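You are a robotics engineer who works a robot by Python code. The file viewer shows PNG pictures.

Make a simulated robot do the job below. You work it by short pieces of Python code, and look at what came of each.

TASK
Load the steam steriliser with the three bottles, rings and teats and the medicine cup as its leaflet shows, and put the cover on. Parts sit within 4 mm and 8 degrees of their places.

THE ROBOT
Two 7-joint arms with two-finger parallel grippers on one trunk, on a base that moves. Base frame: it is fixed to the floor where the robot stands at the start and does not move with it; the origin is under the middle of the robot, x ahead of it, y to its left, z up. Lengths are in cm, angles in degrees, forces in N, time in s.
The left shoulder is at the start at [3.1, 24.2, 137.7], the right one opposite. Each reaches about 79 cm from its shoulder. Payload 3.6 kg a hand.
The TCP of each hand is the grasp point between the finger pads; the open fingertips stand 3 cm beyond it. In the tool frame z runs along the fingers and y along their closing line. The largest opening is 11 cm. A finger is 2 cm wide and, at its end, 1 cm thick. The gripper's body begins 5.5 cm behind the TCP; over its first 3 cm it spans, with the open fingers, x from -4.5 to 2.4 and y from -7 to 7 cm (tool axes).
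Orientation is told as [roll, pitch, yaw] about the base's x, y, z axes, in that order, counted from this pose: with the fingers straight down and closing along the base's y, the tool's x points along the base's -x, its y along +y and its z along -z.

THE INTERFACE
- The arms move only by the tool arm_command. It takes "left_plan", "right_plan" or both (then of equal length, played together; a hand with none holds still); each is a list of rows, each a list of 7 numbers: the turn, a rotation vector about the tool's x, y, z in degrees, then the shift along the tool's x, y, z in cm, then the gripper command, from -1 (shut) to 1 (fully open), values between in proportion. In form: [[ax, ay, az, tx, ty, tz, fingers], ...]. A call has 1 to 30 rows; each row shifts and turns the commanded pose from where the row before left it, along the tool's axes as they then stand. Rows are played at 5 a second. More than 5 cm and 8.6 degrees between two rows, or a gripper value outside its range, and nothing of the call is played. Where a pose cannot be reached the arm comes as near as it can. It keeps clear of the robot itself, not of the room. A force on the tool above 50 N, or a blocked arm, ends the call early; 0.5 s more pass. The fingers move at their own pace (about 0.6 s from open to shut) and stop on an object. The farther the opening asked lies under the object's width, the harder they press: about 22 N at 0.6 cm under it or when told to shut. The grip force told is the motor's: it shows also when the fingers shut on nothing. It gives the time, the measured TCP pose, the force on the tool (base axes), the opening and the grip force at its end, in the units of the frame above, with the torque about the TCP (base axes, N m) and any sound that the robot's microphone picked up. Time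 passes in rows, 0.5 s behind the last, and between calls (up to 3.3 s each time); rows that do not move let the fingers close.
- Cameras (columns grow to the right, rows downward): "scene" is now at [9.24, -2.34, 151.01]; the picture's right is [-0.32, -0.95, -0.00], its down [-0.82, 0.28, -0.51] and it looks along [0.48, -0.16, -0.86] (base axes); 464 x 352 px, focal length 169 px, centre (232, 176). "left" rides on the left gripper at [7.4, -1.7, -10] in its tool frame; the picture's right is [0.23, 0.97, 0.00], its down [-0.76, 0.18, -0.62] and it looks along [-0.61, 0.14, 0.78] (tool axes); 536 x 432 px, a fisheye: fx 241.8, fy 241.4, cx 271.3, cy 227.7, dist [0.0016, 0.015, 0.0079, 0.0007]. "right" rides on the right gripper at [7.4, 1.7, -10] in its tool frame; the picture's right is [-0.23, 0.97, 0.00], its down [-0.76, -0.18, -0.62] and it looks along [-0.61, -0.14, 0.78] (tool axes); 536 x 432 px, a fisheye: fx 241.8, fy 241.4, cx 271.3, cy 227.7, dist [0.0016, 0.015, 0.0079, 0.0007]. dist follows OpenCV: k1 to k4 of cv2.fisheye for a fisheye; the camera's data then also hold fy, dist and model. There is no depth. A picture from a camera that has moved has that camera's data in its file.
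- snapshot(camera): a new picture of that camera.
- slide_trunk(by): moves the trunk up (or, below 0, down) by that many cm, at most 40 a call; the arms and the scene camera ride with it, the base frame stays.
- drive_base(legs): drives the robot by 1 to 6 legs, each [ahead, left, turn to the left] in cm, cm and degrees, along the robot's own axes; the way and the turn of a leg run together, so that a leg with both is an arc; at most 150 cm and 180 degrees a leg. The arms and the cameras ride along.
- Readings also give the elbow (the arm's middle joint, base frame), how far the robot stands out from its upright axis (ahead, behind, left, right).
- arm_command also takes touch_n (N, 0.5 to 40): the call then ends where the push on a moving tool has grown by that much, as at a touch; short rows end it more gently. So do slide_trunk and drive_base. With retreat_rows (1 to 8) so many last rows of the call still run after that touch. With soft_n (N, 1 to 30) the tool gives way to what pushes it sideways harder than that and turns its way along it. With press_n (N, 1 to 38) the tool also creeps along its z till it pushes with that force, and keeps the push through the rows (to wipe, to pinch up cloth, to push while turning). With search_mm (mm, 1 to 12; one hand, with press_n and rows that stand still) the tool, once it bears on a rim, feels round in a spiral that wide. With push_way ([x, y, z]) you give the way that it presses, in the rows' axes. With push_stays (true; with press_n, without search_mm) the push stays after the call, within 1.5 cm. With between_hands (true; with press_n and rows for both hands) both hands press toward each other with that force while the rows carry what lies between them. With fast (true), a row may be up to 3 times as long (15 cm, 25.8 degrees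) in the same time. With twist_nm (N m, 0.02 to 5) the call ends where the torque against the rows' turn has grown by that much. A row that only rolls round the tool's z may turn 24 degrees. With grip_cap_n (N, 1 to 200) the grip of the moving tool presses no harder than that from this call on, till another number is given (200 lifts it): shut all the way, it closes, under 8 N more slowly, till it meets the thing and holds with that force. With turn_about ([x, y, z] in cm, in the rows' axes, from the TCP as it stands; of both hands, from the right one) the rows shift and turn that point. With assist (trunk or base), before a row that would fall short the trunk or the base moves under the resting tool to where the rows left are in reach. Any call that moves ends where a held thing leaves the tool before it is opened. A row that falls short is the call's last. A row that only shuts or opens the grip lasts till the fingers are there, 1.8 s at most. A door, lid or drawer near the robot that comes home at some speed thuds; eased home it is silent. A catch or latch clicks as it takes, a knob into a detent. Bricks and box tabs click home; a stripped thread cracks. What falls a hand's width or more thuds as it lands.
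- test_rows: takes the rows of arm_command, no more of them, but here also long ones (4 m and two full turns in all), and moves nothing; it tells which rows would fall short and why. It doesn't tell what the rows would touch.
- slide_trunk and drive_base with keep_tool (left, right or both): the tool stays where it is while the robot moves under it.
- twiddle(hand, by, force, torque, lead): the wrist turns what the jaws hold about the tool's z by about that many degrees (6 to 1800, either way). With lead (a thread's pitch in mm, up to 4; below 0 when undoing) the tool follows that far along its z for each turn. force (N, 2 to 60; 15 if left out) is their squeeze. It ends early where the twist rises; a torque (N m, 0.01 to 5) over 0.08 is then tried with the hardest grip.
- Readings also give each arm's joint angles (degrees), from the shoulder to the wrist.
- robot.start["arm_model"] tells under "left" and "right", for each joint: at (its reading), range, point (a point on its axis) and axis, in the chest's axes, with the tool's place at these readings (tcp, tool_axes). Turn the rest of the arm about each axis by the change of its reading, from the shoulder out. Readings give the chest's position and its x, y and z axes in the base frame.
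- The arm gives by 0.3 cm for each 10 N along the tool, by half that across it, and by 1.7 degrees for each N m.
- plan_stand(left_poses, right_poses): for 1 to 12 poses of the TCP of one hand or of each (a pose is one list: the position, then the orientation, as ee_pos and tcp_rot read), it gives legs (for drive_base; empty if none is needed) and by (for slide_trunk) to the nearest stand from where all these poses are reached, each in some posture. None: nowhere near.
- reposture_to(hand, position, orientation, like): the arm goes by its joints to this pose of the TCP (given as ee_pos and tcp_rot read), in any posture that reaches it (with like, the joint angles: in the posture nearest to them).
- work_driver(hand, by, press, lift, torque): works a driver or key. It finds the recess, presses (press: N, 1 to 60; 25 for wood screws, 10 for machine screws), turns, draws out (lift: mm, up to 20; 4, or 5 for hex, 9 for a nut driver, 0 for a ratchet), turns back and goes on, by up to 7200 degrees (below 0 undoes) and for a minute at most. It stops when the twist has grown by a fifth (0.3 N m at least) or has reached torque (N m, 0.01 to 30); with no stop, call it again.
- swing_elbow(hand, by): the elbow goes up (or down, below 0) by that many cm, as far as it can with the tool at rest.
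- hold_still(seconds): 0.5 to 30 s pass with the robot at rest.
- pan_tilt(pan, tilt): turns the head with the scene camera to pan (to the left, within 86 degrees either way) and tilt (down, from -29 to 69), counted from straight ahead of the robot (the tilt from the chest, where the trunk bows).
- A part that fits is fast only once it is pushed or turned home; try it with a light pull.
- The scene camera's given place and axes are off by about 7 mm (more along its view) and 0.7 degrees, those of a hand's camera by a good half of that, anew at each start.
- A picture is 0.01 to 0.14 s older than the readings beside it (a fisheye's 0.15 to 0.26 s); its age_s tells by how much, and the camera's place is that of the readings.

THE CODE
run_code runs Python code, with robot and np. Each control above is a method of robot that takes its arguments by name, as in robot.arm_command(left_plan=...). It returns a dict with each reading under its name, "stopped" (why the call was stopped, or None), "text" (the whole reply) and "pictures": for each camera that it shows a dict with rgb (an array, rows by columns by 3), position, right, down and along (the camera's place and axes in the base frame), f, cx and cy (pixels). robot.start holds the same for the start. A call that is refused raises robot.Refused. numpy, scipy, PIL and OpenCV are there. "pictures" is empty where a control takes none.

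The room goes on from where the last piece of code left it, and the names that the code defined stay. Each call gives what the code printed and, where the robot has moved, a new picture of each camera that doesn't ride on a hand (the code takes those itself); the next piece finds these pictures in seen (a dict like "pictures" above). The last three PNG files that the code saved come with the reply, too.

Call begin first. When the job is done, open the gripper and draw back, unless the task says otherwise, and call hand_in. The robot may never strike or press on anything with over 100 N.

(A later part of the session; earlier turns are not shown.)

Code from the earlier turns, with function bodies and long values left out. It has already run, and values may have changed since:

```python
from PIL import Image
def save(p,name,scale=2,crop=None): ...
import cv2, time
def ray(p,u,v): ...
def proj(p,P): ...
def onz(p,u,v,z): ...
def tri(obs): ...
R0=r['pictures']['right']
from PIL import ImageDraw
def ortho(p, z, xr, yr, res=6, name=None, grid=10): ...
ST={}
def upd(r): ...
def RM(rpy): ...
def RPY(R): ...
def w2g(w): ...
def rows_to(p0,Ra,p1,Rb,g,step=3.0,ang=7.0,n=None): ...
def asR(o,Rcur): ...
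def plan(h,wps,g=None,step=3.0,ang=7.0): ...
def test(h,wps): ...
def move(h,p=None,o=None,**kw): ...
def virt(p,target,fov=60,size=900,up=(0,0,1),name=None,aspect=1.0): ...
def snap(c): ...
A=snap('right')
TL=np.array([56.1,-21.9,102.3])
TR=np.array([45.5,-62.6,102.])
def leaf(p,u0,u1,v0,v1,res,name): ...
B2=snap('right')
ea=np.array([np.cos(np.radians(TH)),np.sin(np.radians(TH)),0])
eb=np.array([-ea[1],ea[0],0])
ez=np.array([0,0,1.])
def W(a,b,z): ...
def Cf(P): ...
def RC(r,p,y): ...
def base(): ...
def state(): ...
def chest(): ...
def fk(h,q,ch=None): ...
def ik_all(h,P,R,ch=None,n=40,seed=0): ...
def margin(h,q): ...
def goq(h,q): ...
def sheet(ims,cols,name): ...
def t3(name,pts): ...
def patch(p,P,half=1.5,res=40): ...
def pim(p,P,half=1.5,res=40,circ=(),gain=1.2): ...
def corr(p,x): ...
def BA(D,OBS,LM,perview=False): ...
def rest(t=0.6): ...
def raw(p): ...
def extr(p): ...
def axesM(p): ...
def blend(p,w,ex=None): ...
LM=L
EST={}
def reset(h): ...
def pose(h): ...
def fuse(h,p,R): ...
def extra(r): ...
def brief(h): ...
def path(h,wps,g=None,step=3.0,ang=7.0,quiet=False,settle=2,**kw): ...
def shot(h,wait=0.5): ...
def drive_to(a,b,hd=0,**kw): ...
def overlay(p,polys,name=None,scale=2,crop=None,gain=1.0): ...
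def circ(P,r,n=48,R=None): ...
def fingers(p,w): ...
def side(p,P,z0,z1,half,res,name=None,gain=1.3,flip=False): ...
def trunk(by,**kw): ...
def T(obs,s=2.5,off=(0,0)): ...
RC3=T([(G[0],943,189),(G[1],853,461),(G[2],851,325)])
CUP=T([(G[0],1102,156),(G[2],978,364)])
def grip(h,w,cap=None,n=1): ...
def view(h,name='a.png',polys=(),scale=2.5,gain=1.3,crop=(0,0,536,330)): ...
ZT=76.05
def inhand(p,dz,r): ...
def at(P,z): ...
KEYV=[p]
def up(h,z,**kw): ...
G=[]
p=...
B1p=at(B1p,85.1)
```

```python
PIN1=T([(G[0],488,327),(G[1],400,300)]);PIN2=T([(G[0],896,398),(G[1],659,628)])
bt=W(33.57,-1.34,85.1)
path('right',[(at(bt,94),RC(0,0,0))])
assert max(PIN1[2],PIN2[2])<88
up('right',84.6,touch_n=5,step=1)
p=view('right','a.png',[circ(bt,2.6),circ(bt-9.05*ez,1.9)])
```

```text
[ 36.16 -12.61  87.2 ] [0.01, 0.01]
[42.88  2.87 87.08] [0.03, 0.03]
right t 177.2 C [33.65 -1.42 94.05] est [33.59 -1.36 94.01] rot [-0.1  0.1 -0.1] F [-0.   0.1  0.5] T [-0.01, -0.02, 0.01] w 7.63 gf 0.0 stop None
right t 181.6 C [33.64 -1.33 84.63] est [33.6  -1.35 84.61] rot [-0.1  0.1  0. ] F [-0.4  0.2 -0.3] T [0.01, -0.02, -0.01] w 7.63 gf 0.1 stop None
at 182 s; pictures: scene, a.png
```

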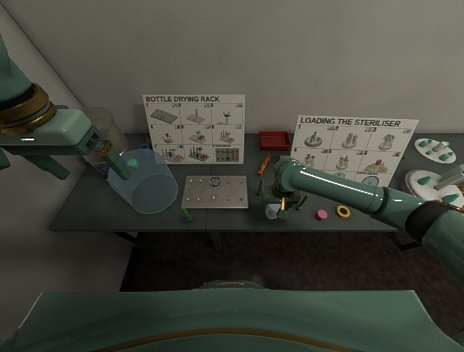

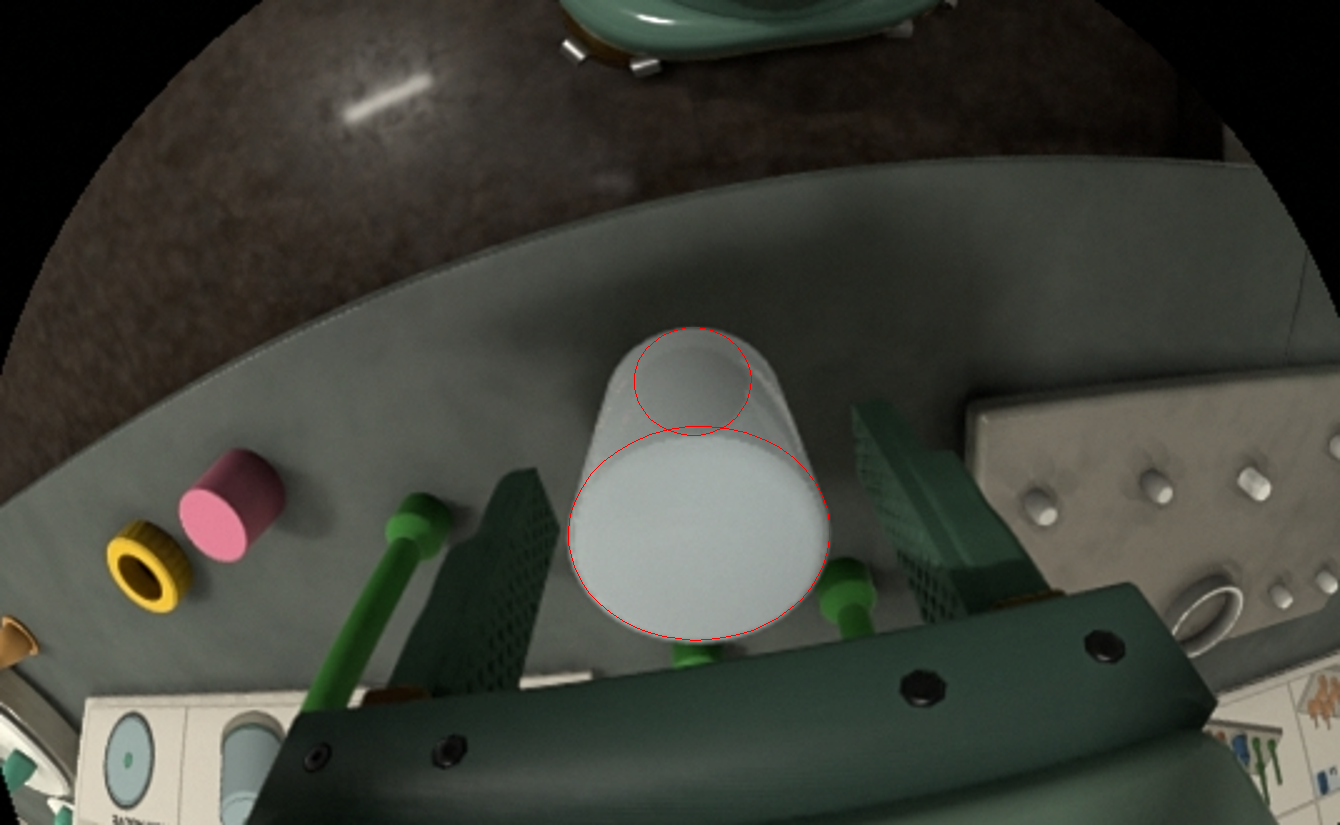

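```python
grip('right',0,cap=12)
up('right',88,step=1.5);up('right',106)
move('right',W(32,-10,106))
drive_to(-5,-38)
path('right',[(at(LM['pegL'],104),RC(0,0,50)),(at(LM['pegL'],94.3),None)])
def pegview(name='a.png',held=True):
    p=shot('right');overlay(p,([inhand(p,-.5,2.6),inhand(p,8.55,1.9)] if held else [])+[LM['pegR'],LM['pegF'],LM['pegL']]+[circ(at(LM[k],80.3),1.35) for k in('pegR','pegF','pegL')],name,2.5,(0,0,536,330),1.3);return p
KEYV.append(pegview())
```

```text
right t 183.8 C [33.6  -1.32 84.62] est [33.6  -1.35 84.61] rot [ 0.   0.  -0.1] F [-0.2 -1.1 -0.1] T [-0.03, 0.01, 0.0] w 5.05 gf 10.8 stop None
right t 185.3 C [33.51 -1.31 88.05] est [33.58 -1.35 88.01] rot [-0.1 -0.1 -0.1] F [-0.6  0.2 -0.9] T [-0.01, 0.01, 0.05] w 5.05 gf 10.4 stop None
right t 187.1 C [ 33.57  -1.27 105.93] est [ 33.58  -1.33 105.99] rot [-0.1 -0.1 -0.1] F [ 0.1  0.5 -0.2] T [-0.04, 0.01, 0.0] w 5.05 gf 11.0 stop None
right t 188.6 C [ 31.94 -10.05 105.91] est [ 31.99 -10.01 105.98] rot [ 0.  -0.1 -0.1] F [-0.2 -0.2  0.1] T [0.03, 0.03, -0.01] w 5.05 gf 10.5 stop None
base [ -4.5  -37.37   0.7 ] stop None out [42.8, 30.8, 57.8, 56.3]
right t 196.0 C [ 45.85 -64.74  94.19] est [ 45.84 -64.77  94.25] rot [-0.2  0.2 50.2] F [ 0.1 -0.4  0.1] T [0.03, 0.01, 0.01] w 5.05 gf 10.2 stop None
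at 197 s; pictures: scene, a.png
```

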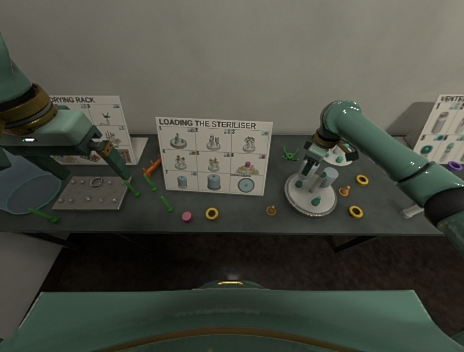

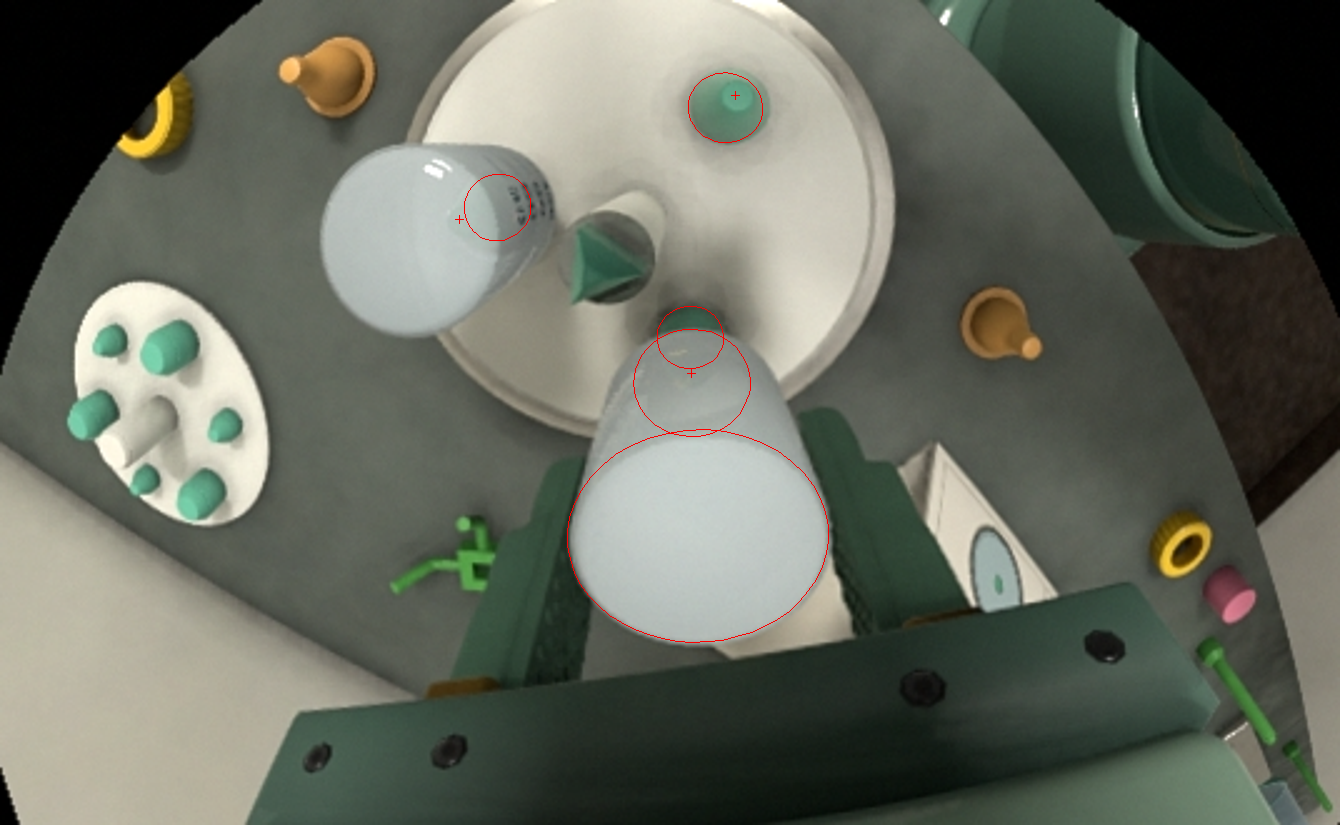

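```python
def seat(h,zexp,pre=1.1,f=4,step=0.8,over=0.55):
    up(h,zexp+pre,touch_n=f,step=step,settle=0)
    if not ST['stopped']: up(h,zexp-over,touch_n=f,step=0.2)
    z=ST[h+'_ee_pos'][2];ok=bool(ST['stopped']) and abs(z-zexp)<0.3
    print('seat z',z,'expected',zexp,'ok',ok);return ok
if seat('right',88.85):
    grip('right',7.0);up('right',94,step=1.5);up('right',104)
    p=view('right','a.png',[circ(at(LM['pegR'],89.35),2.6),circ(at(LM['pegL'],89.35),2.6),LM['pegF']])
```

```text
right t 199.3 C [ 45.9  -64.91  89.98] est [ 45.86 -64.82  89.96] rot [-0.2  0.2 50.2] F [ 0.1 -0.7 -0.2] T [0.0, 0.0, -0.01] w 5.05 gf 10.2 stop None
   >> stopped in row 10 (right hand): the force on the tool changed by as much as was asked; the commanded pose now lies on the row's line, as far along as the tool got
right t 201.7 C [ 45.88 -64.77  88.77] est [ 45.88 -64.77  88.77] rot [-0.2  0.2 50.2] F [ 1.  -0.4  0.8] T [-0.01, 0.0, 0.04] w 5.05 gf 11.2 stop stopped in row 10 (right hand): the force on the tool changed by as much as was asked; the commanded pose now lies on the row's line, as far along as the tool got
seat z 88.77 expected 88.85 ok True
right t 202.3 C [ 45.72 -64.86  88.74] est [ 45.86 -64.82  88.77] rot [-0.2  0.2 50.2] F [ 0.5 -0.7  0.4] T [0.03, 0.0, -0.01] w 7.05 gf 0.0 stop None
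right t 203.6 C [ 45.71 -64.81  94.02] est [ 45.82 -64.82  94.  ] rot [-0.2  0.2 50.2] F [0.3 0.2 0. ] T [0.0, 0.0, 0.01] w 7.05 gf 0.0 stop None
right t 204.9 C [ 45.86 -64.87 104.  ] est [ 45.83 -64.83 104.  ] rot [-0.3  0.2 50.2] F [ 0.2  0.3 -0.1] T [-0.04, -0.01, -0.03] w 7.05 gf 0.0 stop None
at 205 s; pictures: scene, a.png
```

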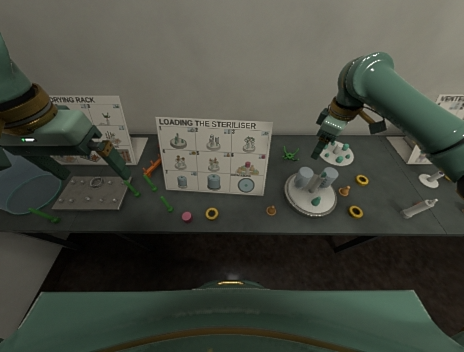

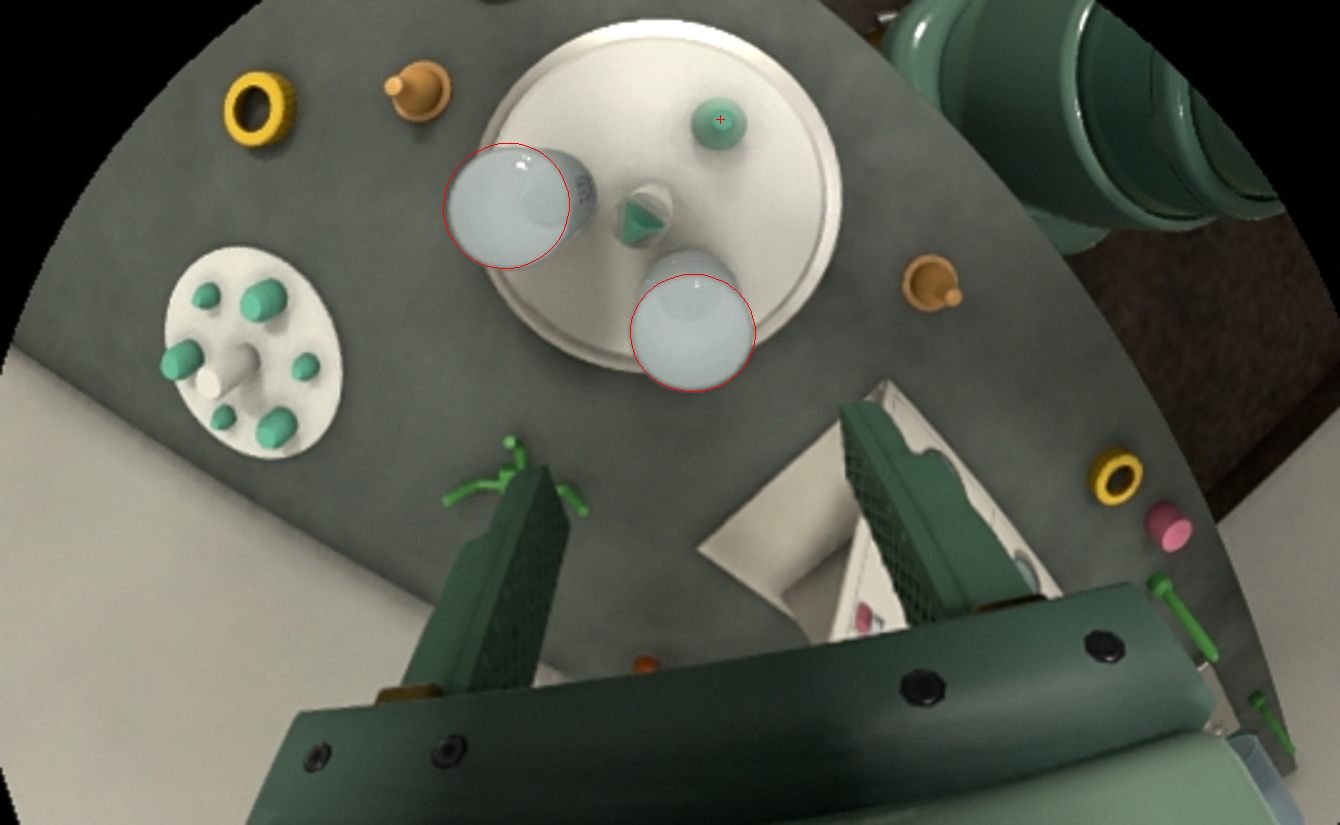

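```python
path('right',[(W(34,-66,112),RC(0,0,0))])
def planeview(p,O,u,v,ur,vr,res,name=None,gain=1.3,tick=10):
    U,V=np.meshgrid(np.arange(ur[0],ur[1],1/res),np.arange(vr[1],vr[0],-1/res))
    Q=np.array(O,float)+U[...,None]*np.array(u)+V[...,None]*np.array(v)
    uv=proj(p,Q).astype(np.float32)
    img=cv2.remap(np.asarray(p['rgb']).astype(np.uint8),uv[...,0],uv[...,1],cv2.INTER_CUBIC)
    im=Image.fromarray(np.clip(img*float(gain),0,255).astype(np.uint8));d=ImageDraw.Draw(im)
    for a in np.arange(np.ceil(ur[0]/tick)*tick,ur[1],tick):
        d.text(((a-ur[0])*res-4,2),'%g'%a,fill=(255,255,0))
        for b in np.arange(np.ceil(vr[0]/tick)*tick,vr[1],tick):
            x_,y_=(a-ur[0])*res,(vr[1]-b)*res;d.line([(x_-2,y_),(x_+2,y_)],fill=(255,0,0));d.line([(x_,y_-2),(x_,y_+2)],fill=(255,0,0));d.text((2,y_-5),'%g'%b,fill=(255,255,0))
    if name: im.save(name)
    return im
planeview(R0,(0,0,0),(1,0,0),(0,0,1),(-45,50),(-20,130),6,'a.png',1.8)
for rr in [(0,0,0),(0,-15,0)]:
    print(robot.plan_stand(right_poses=[[*W(74.8,-23.4,84.6),*RPY(RC(*rr))],[*W(74.8,-23.4,114),*RPY(RC(*rr))]])['text'])
state()
```

```text
right t 207.6 C [ 33.99 -66.07 111.95] est [ 34.   -66.01 111.99] rot [-0.1  0.2 -0.1] F [-0.1 -0.1  0.5] T [-0.01, -0.01, 0.01] w 7.05 gf 0.0 stop None
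legs: [[22.5, 22.5, 0.0], [0.0, 0.0, 15.0]]
by: -10.0
legs: [[22.5, 30.0, 0.0]]
by: -10.0
left C [ 27.27 -11.   115.85] rot [0.  0.  0.1] elbow [ 14.23  14.53 130.15] q [111.7, 66.9, -87.2, 135.1, 149.0, -121.2, 110.6] w 11.04
right C [ 33.99 -66.07 111.95] rot [-0.1  0.2 -0.1] elbow [ 16.94 -88.48 124.8 ] q [88.0, 65.2, -70.7, 123.3, 140.4, -128.3, 104.8] w 7.05
base [ -4.5  -37.35   0.7 ] chest [ -1.19 -37.46 125.85] trunk [-37.1, 39.2] out [43.7, 30.8, 57.9, 58.3]
at 208 s; pictures: scene, a.png
```

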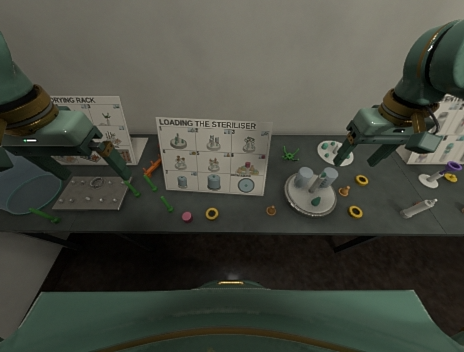

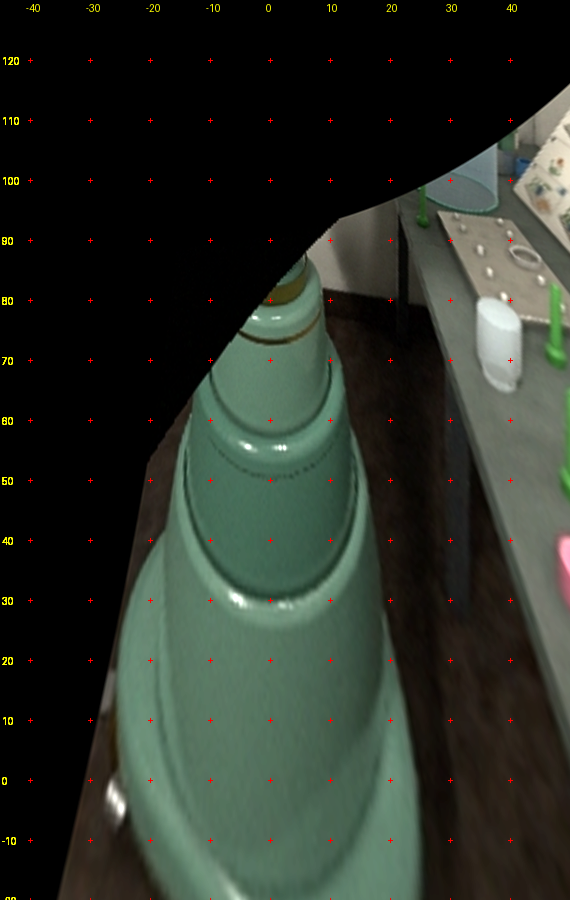

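```python
move('right',W(30,-66,118),RC(0,0,0))
drive_to(-4,-14)
drive_to(-4,-14,40)
drive_to(8,-14,40)
state()
print(Cf(fk('right',ST['right_joint angles'])[2]))
test('right',[(W(66,-23.4,116),RC(0,0,0)),(W(74.8,-23.4,112),RC(0,0,0)),(W(74.8,-23.4,84.6),RC(0,0,0))])
```

```text
right t 208.7 C [ 30.26 -66.06 117.89] est [ 30.05 -66.01 117.98] rot [0.  0.3 0. ] F [ 0.7 -0.2  0.1] T [-0.02, -0.01, -0.03] w 7.05 gf 0.2 stop None
base [ -4.25 -14.46   0.5 ] stop None out [40.0, 30.3, 57.8, 59.0]
base [ -3.78 -13.84  39.6 ] stop None out [40.0, 30.3, 57.9, 58.9]
base [  8.5  -14.18  40.  ] stop None out [40.3, 29.1, 57.7, 59.1]
left C [ 16.01  26.56 115.84] rot [ 0.   0.  39.5] elbow [-10.15  38.58 130.37] q [111.7, 66.9, -87.2, 135.1, 149.0, -121.2, 110.6] w 11.04
right C [ 53.14 -14.05 117.98] rot [ 0.   0.2 39.3] elbow [ 56.12 -41.47 128.17] q [101.8, 68.2, -73.4, 128.2, 156.9, -134.9, 113.7] w 7.05
base [  8.49 -14.18  40.  ] chest [ 10.74 -11.82 125.94] trunk [-37.2, 39.1] out [40.1, 29.1, 57.8, 59.0]
[[ 23.38 -23.86 125.79]
 [ 27.75 -29.07 125.78]
 [ 35.99 -33.5  126.18]
 [ 56.42 -41.47 128.24]
 [ 57.26 -32.44 131.58]
 [ 53.12 -14.07 137.01]
 [ 53.11 -14.09 131.51]]
   >> every row is in reach
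at 217 s; pictures: scene
```

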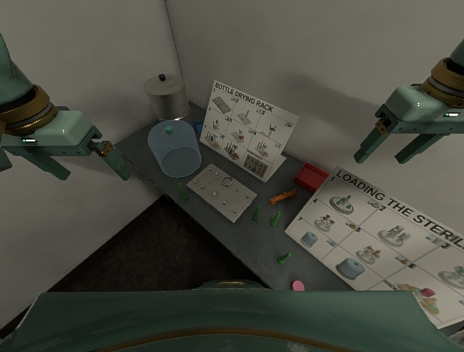

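```python
G=[]
path('right',[(W(66,-23.4,116),RC(0,0,10)),(W(72,-26,112),RC(0,0,0))],g=w2g(7.6));G.append(shot('right'));state()
path('right',[(W(71,-17,112),RC(0,0,-20))]);G.append(shot('right'));state()
for i,p in enumerate(G): overlay(p,[],'abc'[i]+'.png',2.5,(0,0,536,320),1.5)
planeview(G[0],(0,0,ZT),-eb,ea,(-10,60),(50,90),18,'c.png',1.5,5);
```

```text
right t 219.2 C [ 71.83 -25.94 111.8 ] est [ 71.91 -25.97 111.9 ] rot [-0.2  0.2 -0.1] F [ 0.8 -0.7 -0.4] T [0.02, -0.01, -0.03] w 7.65 gf 0.1 stop None
left C [ 15.86  26.64 115.95] rot [ 0.  -0.1 39.4] elbow [-10.26  38.33 130.29] q [111.7, 66.9, -87.2, 135.1, 149.0, -121.2, 110.6] w 11.04
right C [ 71.83 -25.92 111.8 ] rot [-0.2  0.1 -0.1] elbow [ 52.88 -47.49 125.73] q [89.9, 81.0, -74.6, 95.7, 134.1, -125.1, 98.6] w 7.65
base [  8.46 -14.18  40.  ] chest [ 10.62 -11.92 125.88] trunk [-37.2, 39.1] out [47.0, 29.1, 57.9, 60.8]
right t 221.4 C [ 71.02 -17.02 112.03] est [ 71.01 -17.01 112.01] rot [  0.1  -0.3 -19.7] F [ 0.7 -0.   0.4] T [0.0, 0.0, -0.03] w 7.65 gf 0.0 stop None
left C [ 15.87  26.66 115.94] rot [ 0.   0.  39.4] elbow [-10.26  38.33 130.29] q [111.7, 66.9, -87.2, 135.1, 149.0, -121.2, 110.6] w 11.04
right C [ 71.01 -17.04 112.03] rot [  0.1  -0.3 -19.7] elbow [ 56.32 -41.66 125.99] q [93.5, 68.8, -78.1, 94.4, 133.7, -124.9, 129.1] w 7.65
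base [  8.46 -14.18  40.  ] chest [ 10.64 -11.91 125.88] trunk [-37.2, 39.1] out [52.1, 29.1, 57.9, 58.8]
at 222 s; pictures: scene, a.png, b.png, c.png
```

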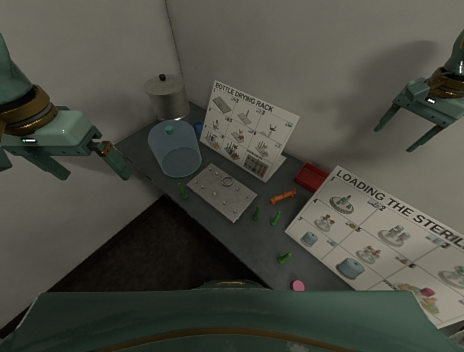

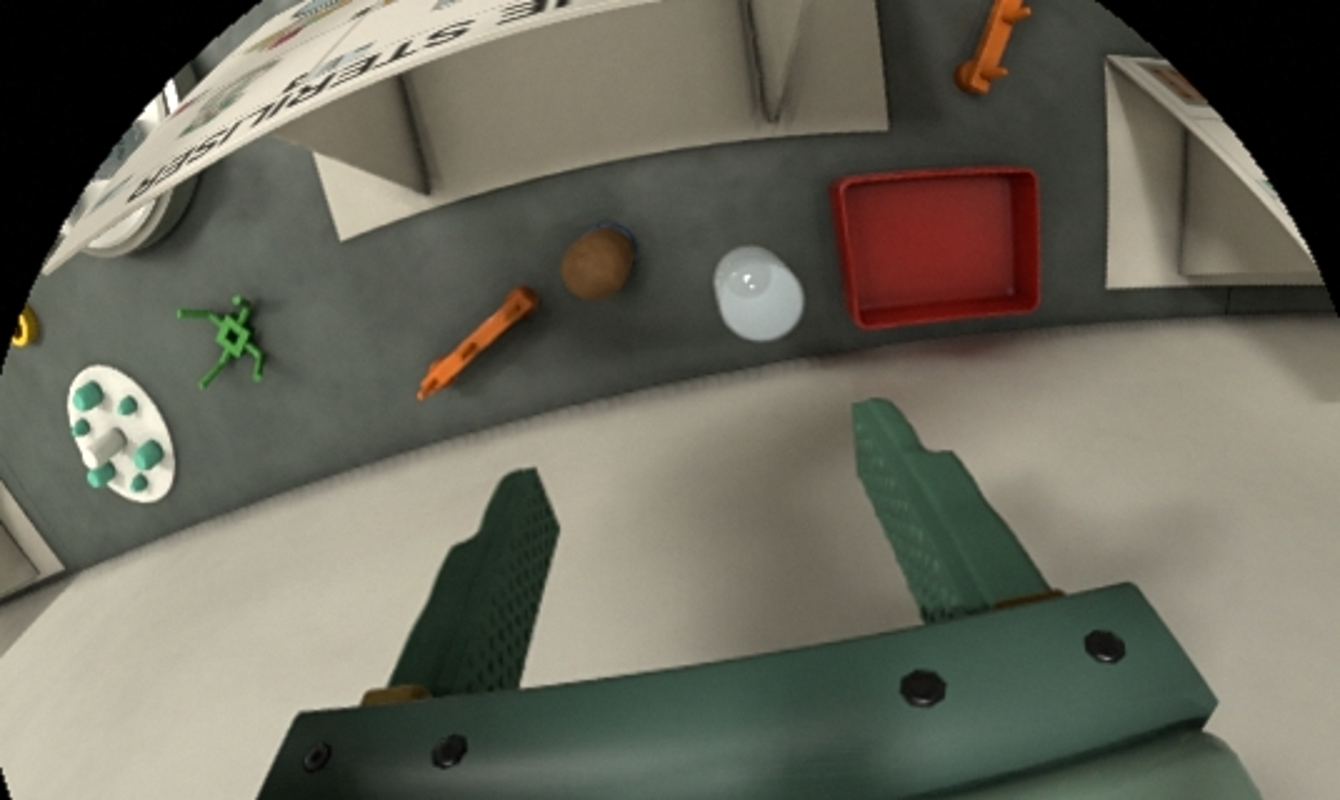

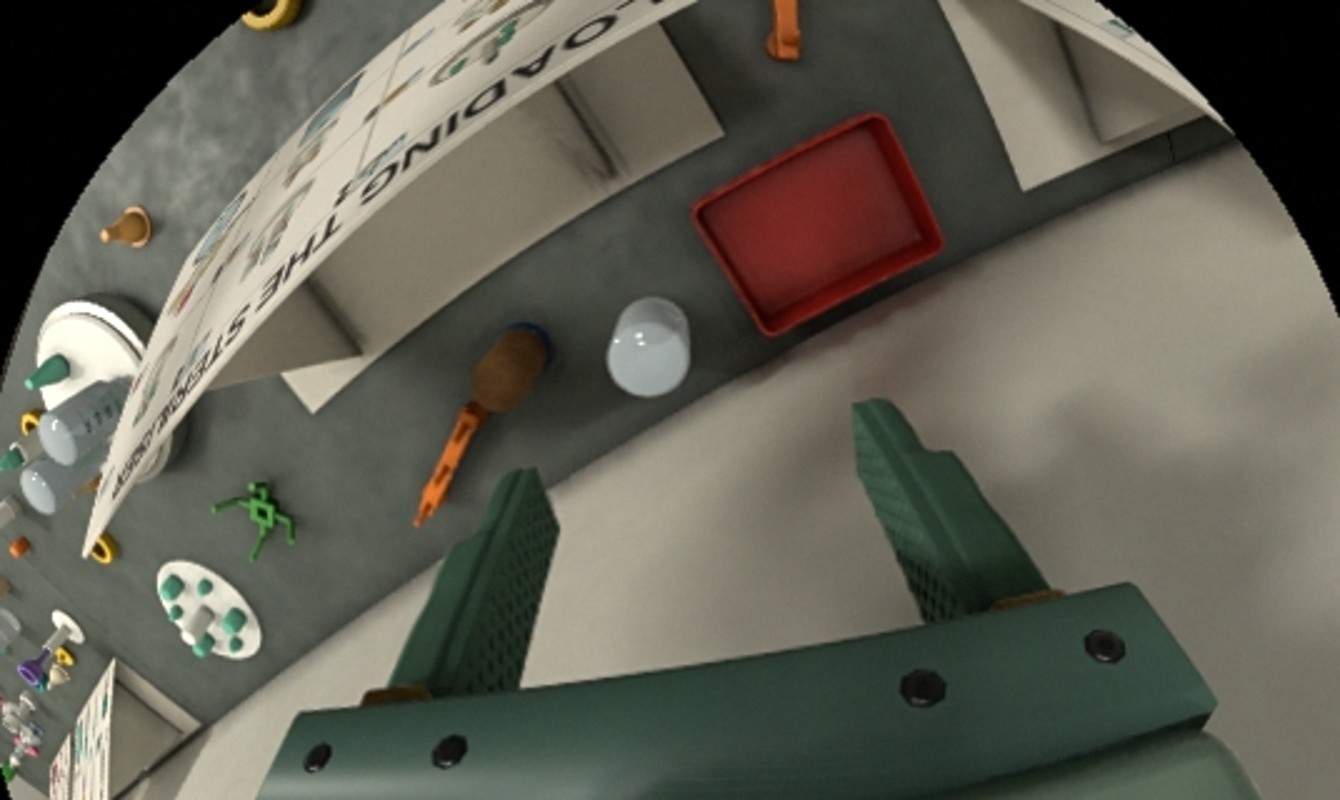

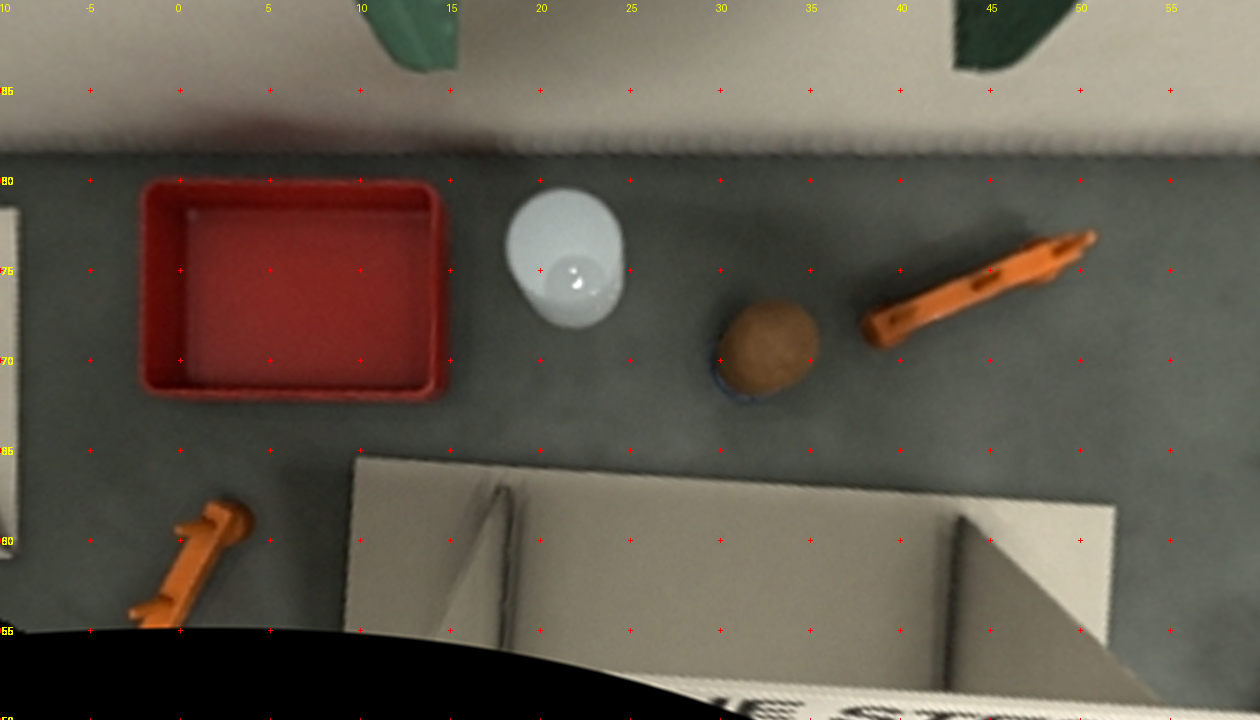

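```python
B3p=T([(G[0],761,301),(G[1],648,356)])
BR_=T([(G[0],594,267),(G[1],501,380)])
TRc=T([(G[0],46,273),(G[1],85,555)])
print(Cf(tri([(G[0],46/2.5,273/2.5),(G[1],85/2.5,555/2.5),(A,291/2,487/2),(B2,874/2,241/2)])[0]),Cf(TL),Cf(TR))
for p,u,v in[(G[0],660,1),(G[0],400,74),(G[1],696,1),(G[1],450,145)]: print(Cf(onz(p,u/2.5,v/2.5,102.5)))
B3p=onz(G[0],761/2.5,301/2.5,85.1);print(Cf(B3p))
sheet([pim(p,B3p,4,55,(2.6,),1.2) for p in G]+[side(G[1],BR_,74,92,6,24)],3,'c.png')
```

```text
[ 74.1  -21.97  84.57] [0.07, 0.07]
[ 69.92 -31.66  83.18] [0.01, 0.01]
[ 57.67 -52.05 101.96] [0.0, 0.0]
[ 57.93 -51.12 102.33] [ 59.51  -9.24 102.3 ] [ 57.97 -51.27 102.  ]
[ 59.74 -24.21 102.5 ]
[ 59.29 -32.25 102.5 ]
[ 60.77 -10.35 102.5 ]
[ 60.03 -18.84 102.5 ]
[ 74.1  -21.97  85.1 ]
at 222 s; pictures: c.png
```

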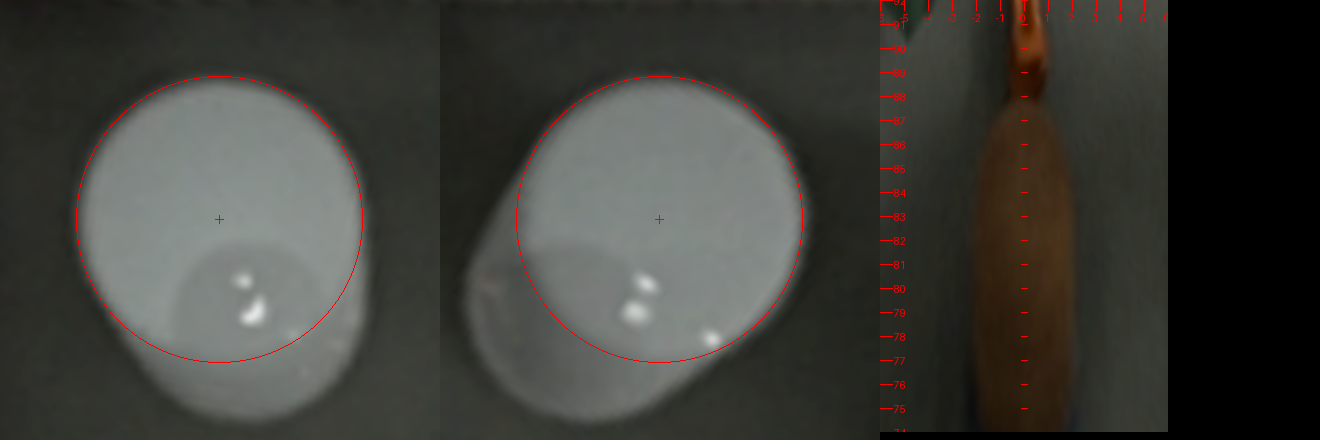

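```python
r=upd(robot.pan_tilt(pan=35,tilt=8));rest(.5)
reset('left')
sc=snap('scene');cam=np.array(sc['position']);print(Cf(cam))
hp=W(22,26,124);d=Cf(hp-cam);ang=np.degrees(np.arctan2(d[1],d[0]));print(ang)
ims=[]
for yw in(ang-90,ang):
    if 'every row' not in test('left',[(hp,RC(0,0,yw))])['text']: continue
    move('left',hp,RC(0,0,yw));rest(.5);sc=snap('scene');p_,R_=pose('left')
    ims.append(planeview(sc,p_,R_[:,0] if yw!=ang else R_[:,1],-R_[:,2],(-16,16),(-5,30),20,None,1.4,2))
sheet(ims,2,'a.png');print(Cf(fk('left',ST['left_joint angles'])[2]))
```

```text
[ 14.72  -0.82 147.35]
74.8103296108172
   >> every row is in reach
left t 226.2 C [ 21.97  26.01 124.03] est [ 21.99  26.01 124.02] rot [  0.   -0.1 -15.2] F [-0.1 -0.6 -0.4] T [0.02, -0.03, -0.02] w 11.04 gf 0.0 stop None
   >> every row is in reach
left t 229.8 C [ 22.09  26.03 124.13] est [ 22.03  26.01 124.04] rot [ 0.3  0.2 75. ] F [0.3 0.3 0.6] T [0.04, -0.02, 0.03] w 11.04 gf 0.0 stop None
[[  0.91   2.86 125.66]
 [ -3.46   8.06 125.66]
 [ -4.77  16.43 129.66]
 [ -5.03  35.95 139.87]
 [  4.27  34.37 141.96]
 [ 22.    26.13 143.17]
 [ 21.97  26.13 137.67]]
at 230 s; pictures: scene, a.png
```

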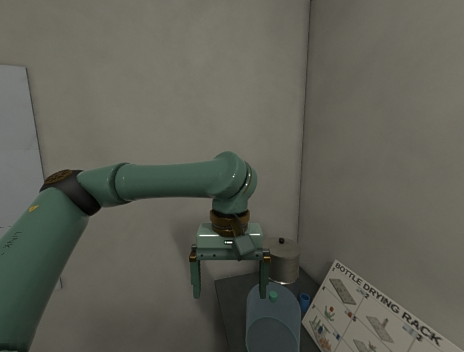

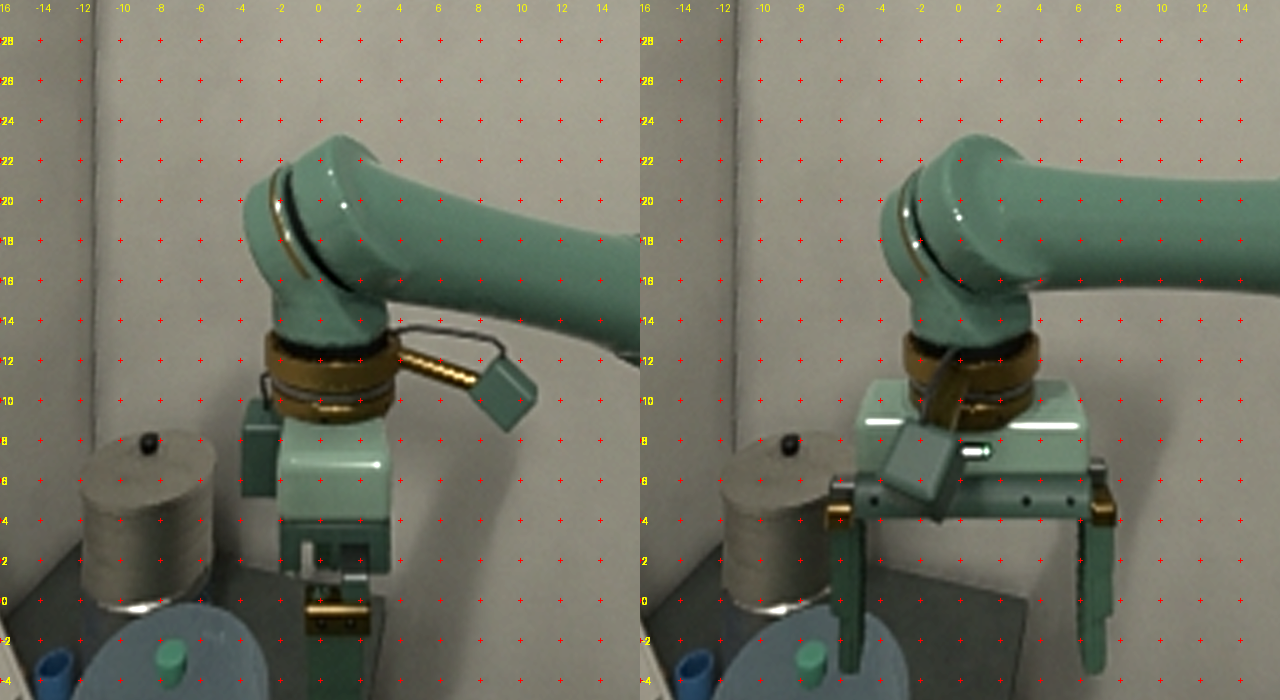

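```python
move('left',W(18,22,124),RC(0,0,40))
r=upd(robot.pan_tilt(pan=-40,tilt=40))
def segpts(a,b,n=25): return np.linspace(a,b,n)
def quad(a,b,c,d,n=25): return np.concatenate([segpts(a+(d-a)*t,b+(c-b)*t,n) for t in np.linspace(0,1,n)])
LEAF1=quad(W(60.8,-9.3,102.5),W(57.9,-51.8,102.5),W(42.6,-50,76),W(45.2,-8,76))
LEAF2=quad(W(74.9,50.5,102.5),W(74.3,8.4,102.5),W(59.5,8.3,76),W(59.7,50.2,76))
def armclear(h,obs,q=None):
    p,R,pts=fk(h,ST[h+'_joint angles'] if q is None else q)
    out={}
    for nm,a,b,r_ in[('upper',pts[1],pts[3],5.5),('elbow',pts[3],pts[4],4.8),('fore',pts[4],pts[5],3.4),('wrist',pts[5],pts[5],4.5),('flange',pts[5],p-9*R[:,2],3.4),('cam',p+R@[8.5,0,-10.4],p+R@[8.5,2 if h=='right' else -2,-10.4],2.3)]:
        S=segpts(a,b,12);out[nm]=round(float(np.linalg.norm(S[:,None]-obs[None],axis=2).min()-r_),1)
    return out
bt=W(74.05,-22.0,85.1)
move('right',at(bt,112),RC(0,0,0))
for z in(106,100,95,91):
    up('right',z,touch_n=5,step=1.5);c=armclear('right',LEAF1);print(c,Cf(ST['right_elbow']))
    if ST['stopped'] or min(c.values())<3: break
p=view('right','a.png',[circ(bt,2.6),circ(bt-9.05*ez,1.9)])
```

```text
left t 231.9 C [ 18.06  21.97 123.97] est [ 18.02  21.99 123.99] rot [ 0.2 -0.2 39.9] F [-0.2 -0.8  0. ] T [0.01, 0.02, -0.01] w 11.04 gf 0.0 stop None
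right t 234.9 C [ 73.94 -22.14 112.05] est [ 74.02 -22.04 112.01] rot [0.1 0.  0. ] F [ 0.4 -0.3  0.4] T [0.04, -0.03, 0.0] w 7.65 gf 0.1 stop None
right t 237.8 C [ 74.02 -21.95 106.06] est [ 74.02 -22.02 106.01] rot [ 0.   0.  -0.1] F [0.5 0.1 0.6] T [0.05, -0.06, 0.01] w 7.65 gf 0.1 stop None
{'upper': 16.0, 'elbow': 16.6, 'fore': 18.5, 'wrist': 22.2, 'flange': 15.5, 'cam': 12.8} [ 55.19 -43.95 123.6 ]
right t 240.8 C [ 73.96 -22.01 100.05] est [ 74.01 -22.02 100.01] rot [ 0.   0.  -0.1] F [0.4 0.1 0.2] T [0.04, 0.03, 0.03] w 7.65 gf 0.1 stop None
{'upper': 14.3, 'elbow': 14.0, 'fore': 15.4, 'wrist': 17.3, 'flange': 12.1, 'cam': 7.4} [ 55.14 -43.87 121.98]
right t 243.4 C [ 73.98 -21.99  95.06] est [ 74.   -22.01  95.01] rot [ 0.   0.  -0.1] F [ 0.7  0.5 -0.4] T [0.01, 0.01, 0.02] w 7.65 gf 0.1 stop None
{'upper': 12.7, 'elbow': 11.3, 'fore': 12.5, 'wrist': 13.7, 'flange': 10.6, 'cam': 3.8} [ 54.84 -43.24 120.18]
right t 245.6 C [ 74.   -21.98  91.2 ] est [ 74.   -22.01  91.04] rot [ 0.   0.  -0.1] F [-0.2  0.1 -0.1] T [-0.01, 0.01, 0.02] w 7.65 gf 0.2 stop None
{'upper': 11.2, 'elbow': 9.0, 'fore': 10.1, 'wrist': 11.5, 'flange': 10.6, 'cam': 3.1} [ 55.12 -42.06 118.86]
at 246 s; pictures: scene, a.png
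```

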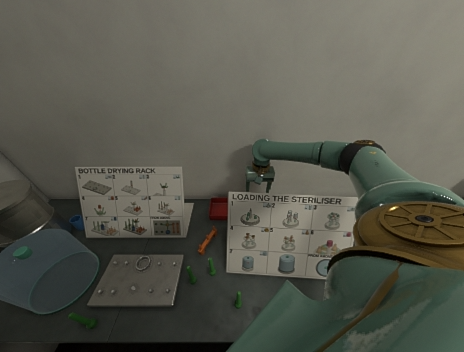

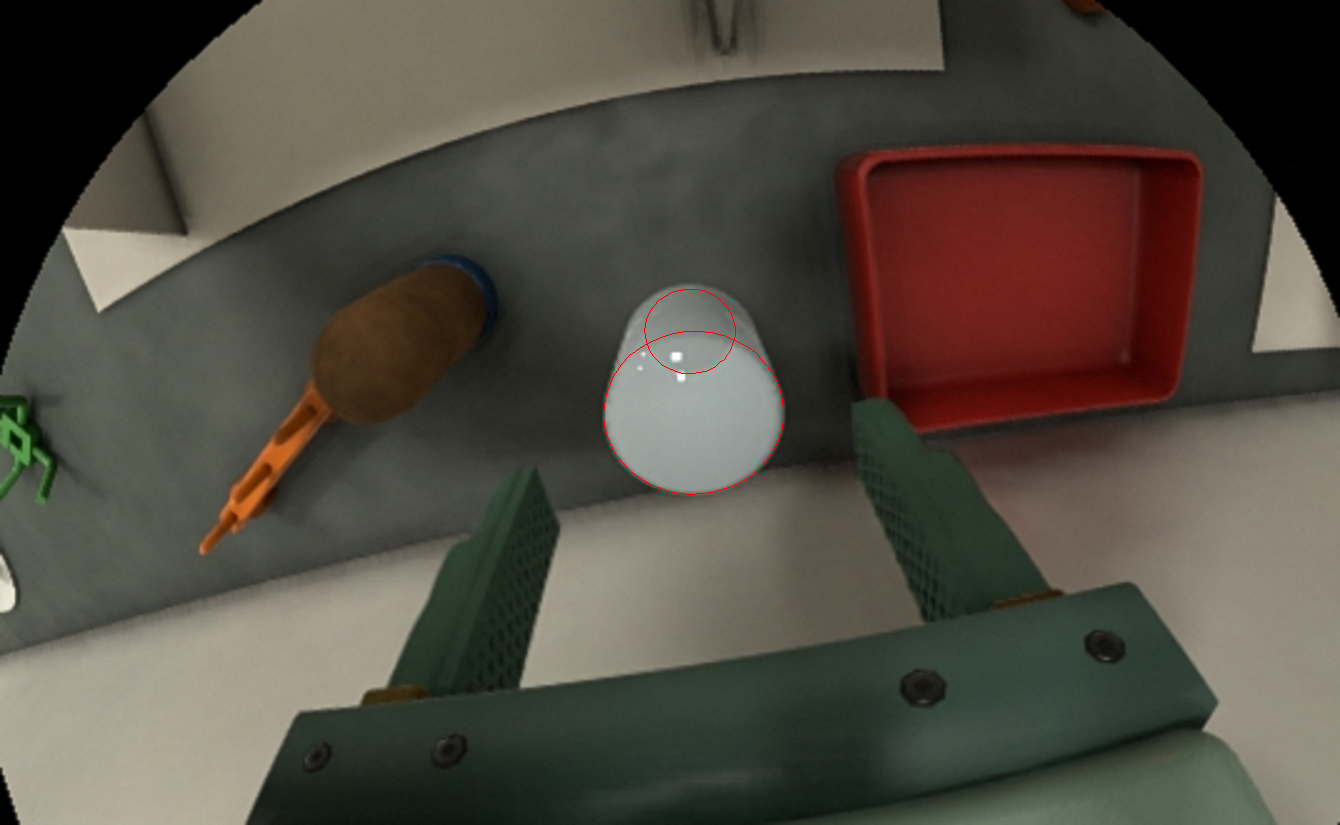

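```python
ok=True
for z in(87.5,84.6):
    move('right',at(bt,z),touch_n=5,step=1.2);c=armclear('right',LEAF1);print(c,Cf(ST['right_elbow']))
    if ST['stopped'] or min(c.values())<2.5: ok=False;break
if ok:
    grip('right',0,cap=12)
    up('right',88,step=1.2,touch_n=6)
    p=shot('right');overlay(p,[inhand(p,-.5,2.6),inhand(p,8.55,1.9)],'a.png',2.5,(0,0,536,330),1.3)
    for z in(95,104,115):
        up('right',z,step=1.5,touch_n=6);print(armclear('right',LEAF1))
        if ST['stopped']:break
```

```text
right t 248.2 C [ 74.07 -22.01  87.52] est [ 74.05 -22.    87.5 ] rot [ 0.   0.  -0.1] F [-1.4  0.2  0.7] T [-0.01, 0.03, -0.03] w 7.65 gf 0.2 stop None
{'upper': 9.9, 'elbow': 7.1, 'fore': 8.1, 'wrist': 10.3, 'flange': 10.9, 'cam': 4.9} [ 55.25 -41.03 117.57]
right t 249.9 C [ 73.96 -22.1   84.62] est [ 74.03 -22.02  84.6 ] rot [ 0.  -0.1 -0.2] F [ 0.2  0.7 -0.2] T [-0.01, -0.03, 0.0] w 7.65 gf 0.0 stop None
{'upper': 8.5, 'elbow': 5.3, 'fore': 6.3, 'wrist': 9.7, 'flange': 10.8, 'cam': 6.3} [ 55.17 -40.29 115.82]
right t 251.5 C [ 73.99 -22.09  84.59] est [ 74.03 -22.02  84.6 ] rot [ 0.   0.  -0.2] F [0.3 0.6 0.9] T [0.04, -0.04, 0.01] w 5.16 gf 11.7 stop None
right t 253.4 C [ 74.07 -22.03  87.88] est [ 74.04 -22.02  87.98] rot [ 0.   0.  -0.2] F [-0.2  0.2  0.3] T [0.0, 0.05, -0.02] w 5.13 gf 11.2 stop None
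right t 257.3 C [ 74.01 -22.06  95.03] est [ 74.03 -22.03  95.01] rot [-0.1  0.  -0.2] F [0.3 0.2 0.3] T [-0.02, 0.01, -0.03] w 5.13 gf 10.8 stop None
{'upper': 12.6, 'elbow': 11.2, 'fore': 12.5, 'wrist': 13.8, 'flange': 10.9, 'cam': 4.0}
right t 261.5 C [ 74.09 -22.13 104.02] est [ 74.04 -22.05 104.  ] rot [ 0.   0.  -0.2] F [-0.5  1.   0. ] T [-0.01, 0.0, 0.01] w 5.13 gf 10.5 stop None
{'upper': 15.3, 'elbow': 15.6, 'fore': 17.4, 'wrist': 20.5, 'flange': 14.3, 'cam': 10.9}
right t 266.5 C [ 74.06 -21.99 114.97] est [ 74.05 -22.04 114.99] rot [ 0.   0.  -0.2] F [-0.2 -0.4 -0.7] T [-0.03, -0.02, -0.02] w 5.13 gf 10.4 stop None
{'upper': 18.4, 'elbow': 19.1, 'fore': 23.2, 'wrist': 30.1, 'flange': 22.4, 'cam': 21.3}
at 267 s; pictures: scene, a.png
```

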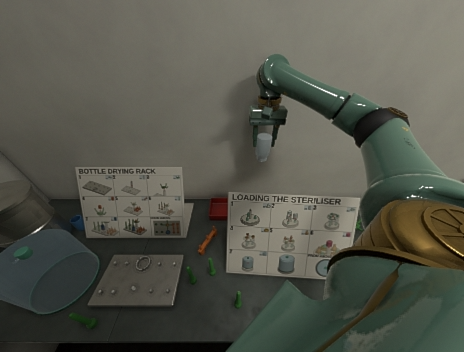

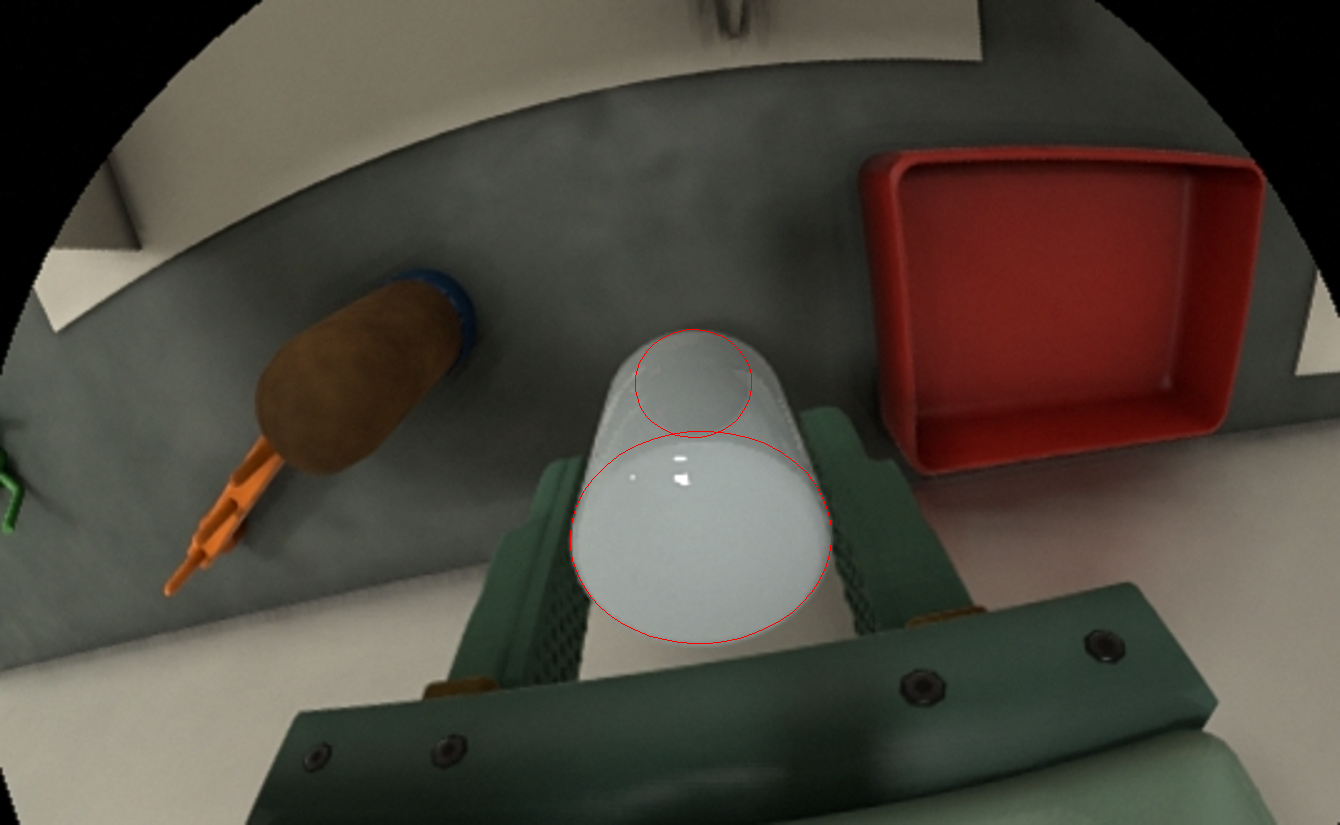

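```python
move('right',W(58,-18,116),RC(0,0,35))
drive_to(-4,-14,40)
drive_to(-4,-14,0)
drive_to(-4,-48,0)
r=upd(robot.pan_tilt(pan=-15,tilt=52));state()
path('right',[(at(LM['pegF'],106),RC(0,0,0)),(at(LM['pegF'],94.3),None)])
p=pegview()
```

```text
right t 268.3 C [ 57.99 -17.99 116.  ] est [ 58. -18. 116.] rot [ 0.   0.1 35.2] F [ 0.5 -0.3 -0.3] T [0.04, -0.04, -0.03] w 5.13 gf 11.0 stop None
base [ -4.45 -14.06  40.  ] stop None out [41.2, 30.0, 54.4, 60.9]
base [ -4.04 -14.28   0.  ] stop None out [41.0, 30.1, 54.6, 60.7]
base [ -3.89 -48.33  -0.3 ] stop None out [41.0, 30.1, 54.7, 60.7]
left C [ 26.54 -26.83 124.01] rot [ 0.1 -0.2  0. ] elbow [ 16.99  -0.01 138.32] q [135.2, 55.1, -96.6, 129.9, 163.7, -117.7, 114.8] w 11.04
right C [ 31.55 -83.12 115.88] rot [ 0.   0.1 -4.9] elbow [  10.94 -102.15  127.05] q [95.4, 76.6, -71.4, 123.5, 150.6, -134.1, 103.1] w 5.13
base [ -3.89 -48.3   -0.3 ] chest [ -0.86 -48.17 126.02] trunk [-37.3, 39.0] out [41.0, 30.1, 54.5, 60.8]
right t 280.3 C [ 37.65 -69.53  94.14] est [ 37.67 -69.47  94.22] rot [0.  0.3 0. ] F [ 0.1  0.2 -0.8] T [0.01, -0.03, -0.02] w 5.13 gf 10.8 stop None
at 281 s; pictures: scene, a.png
```

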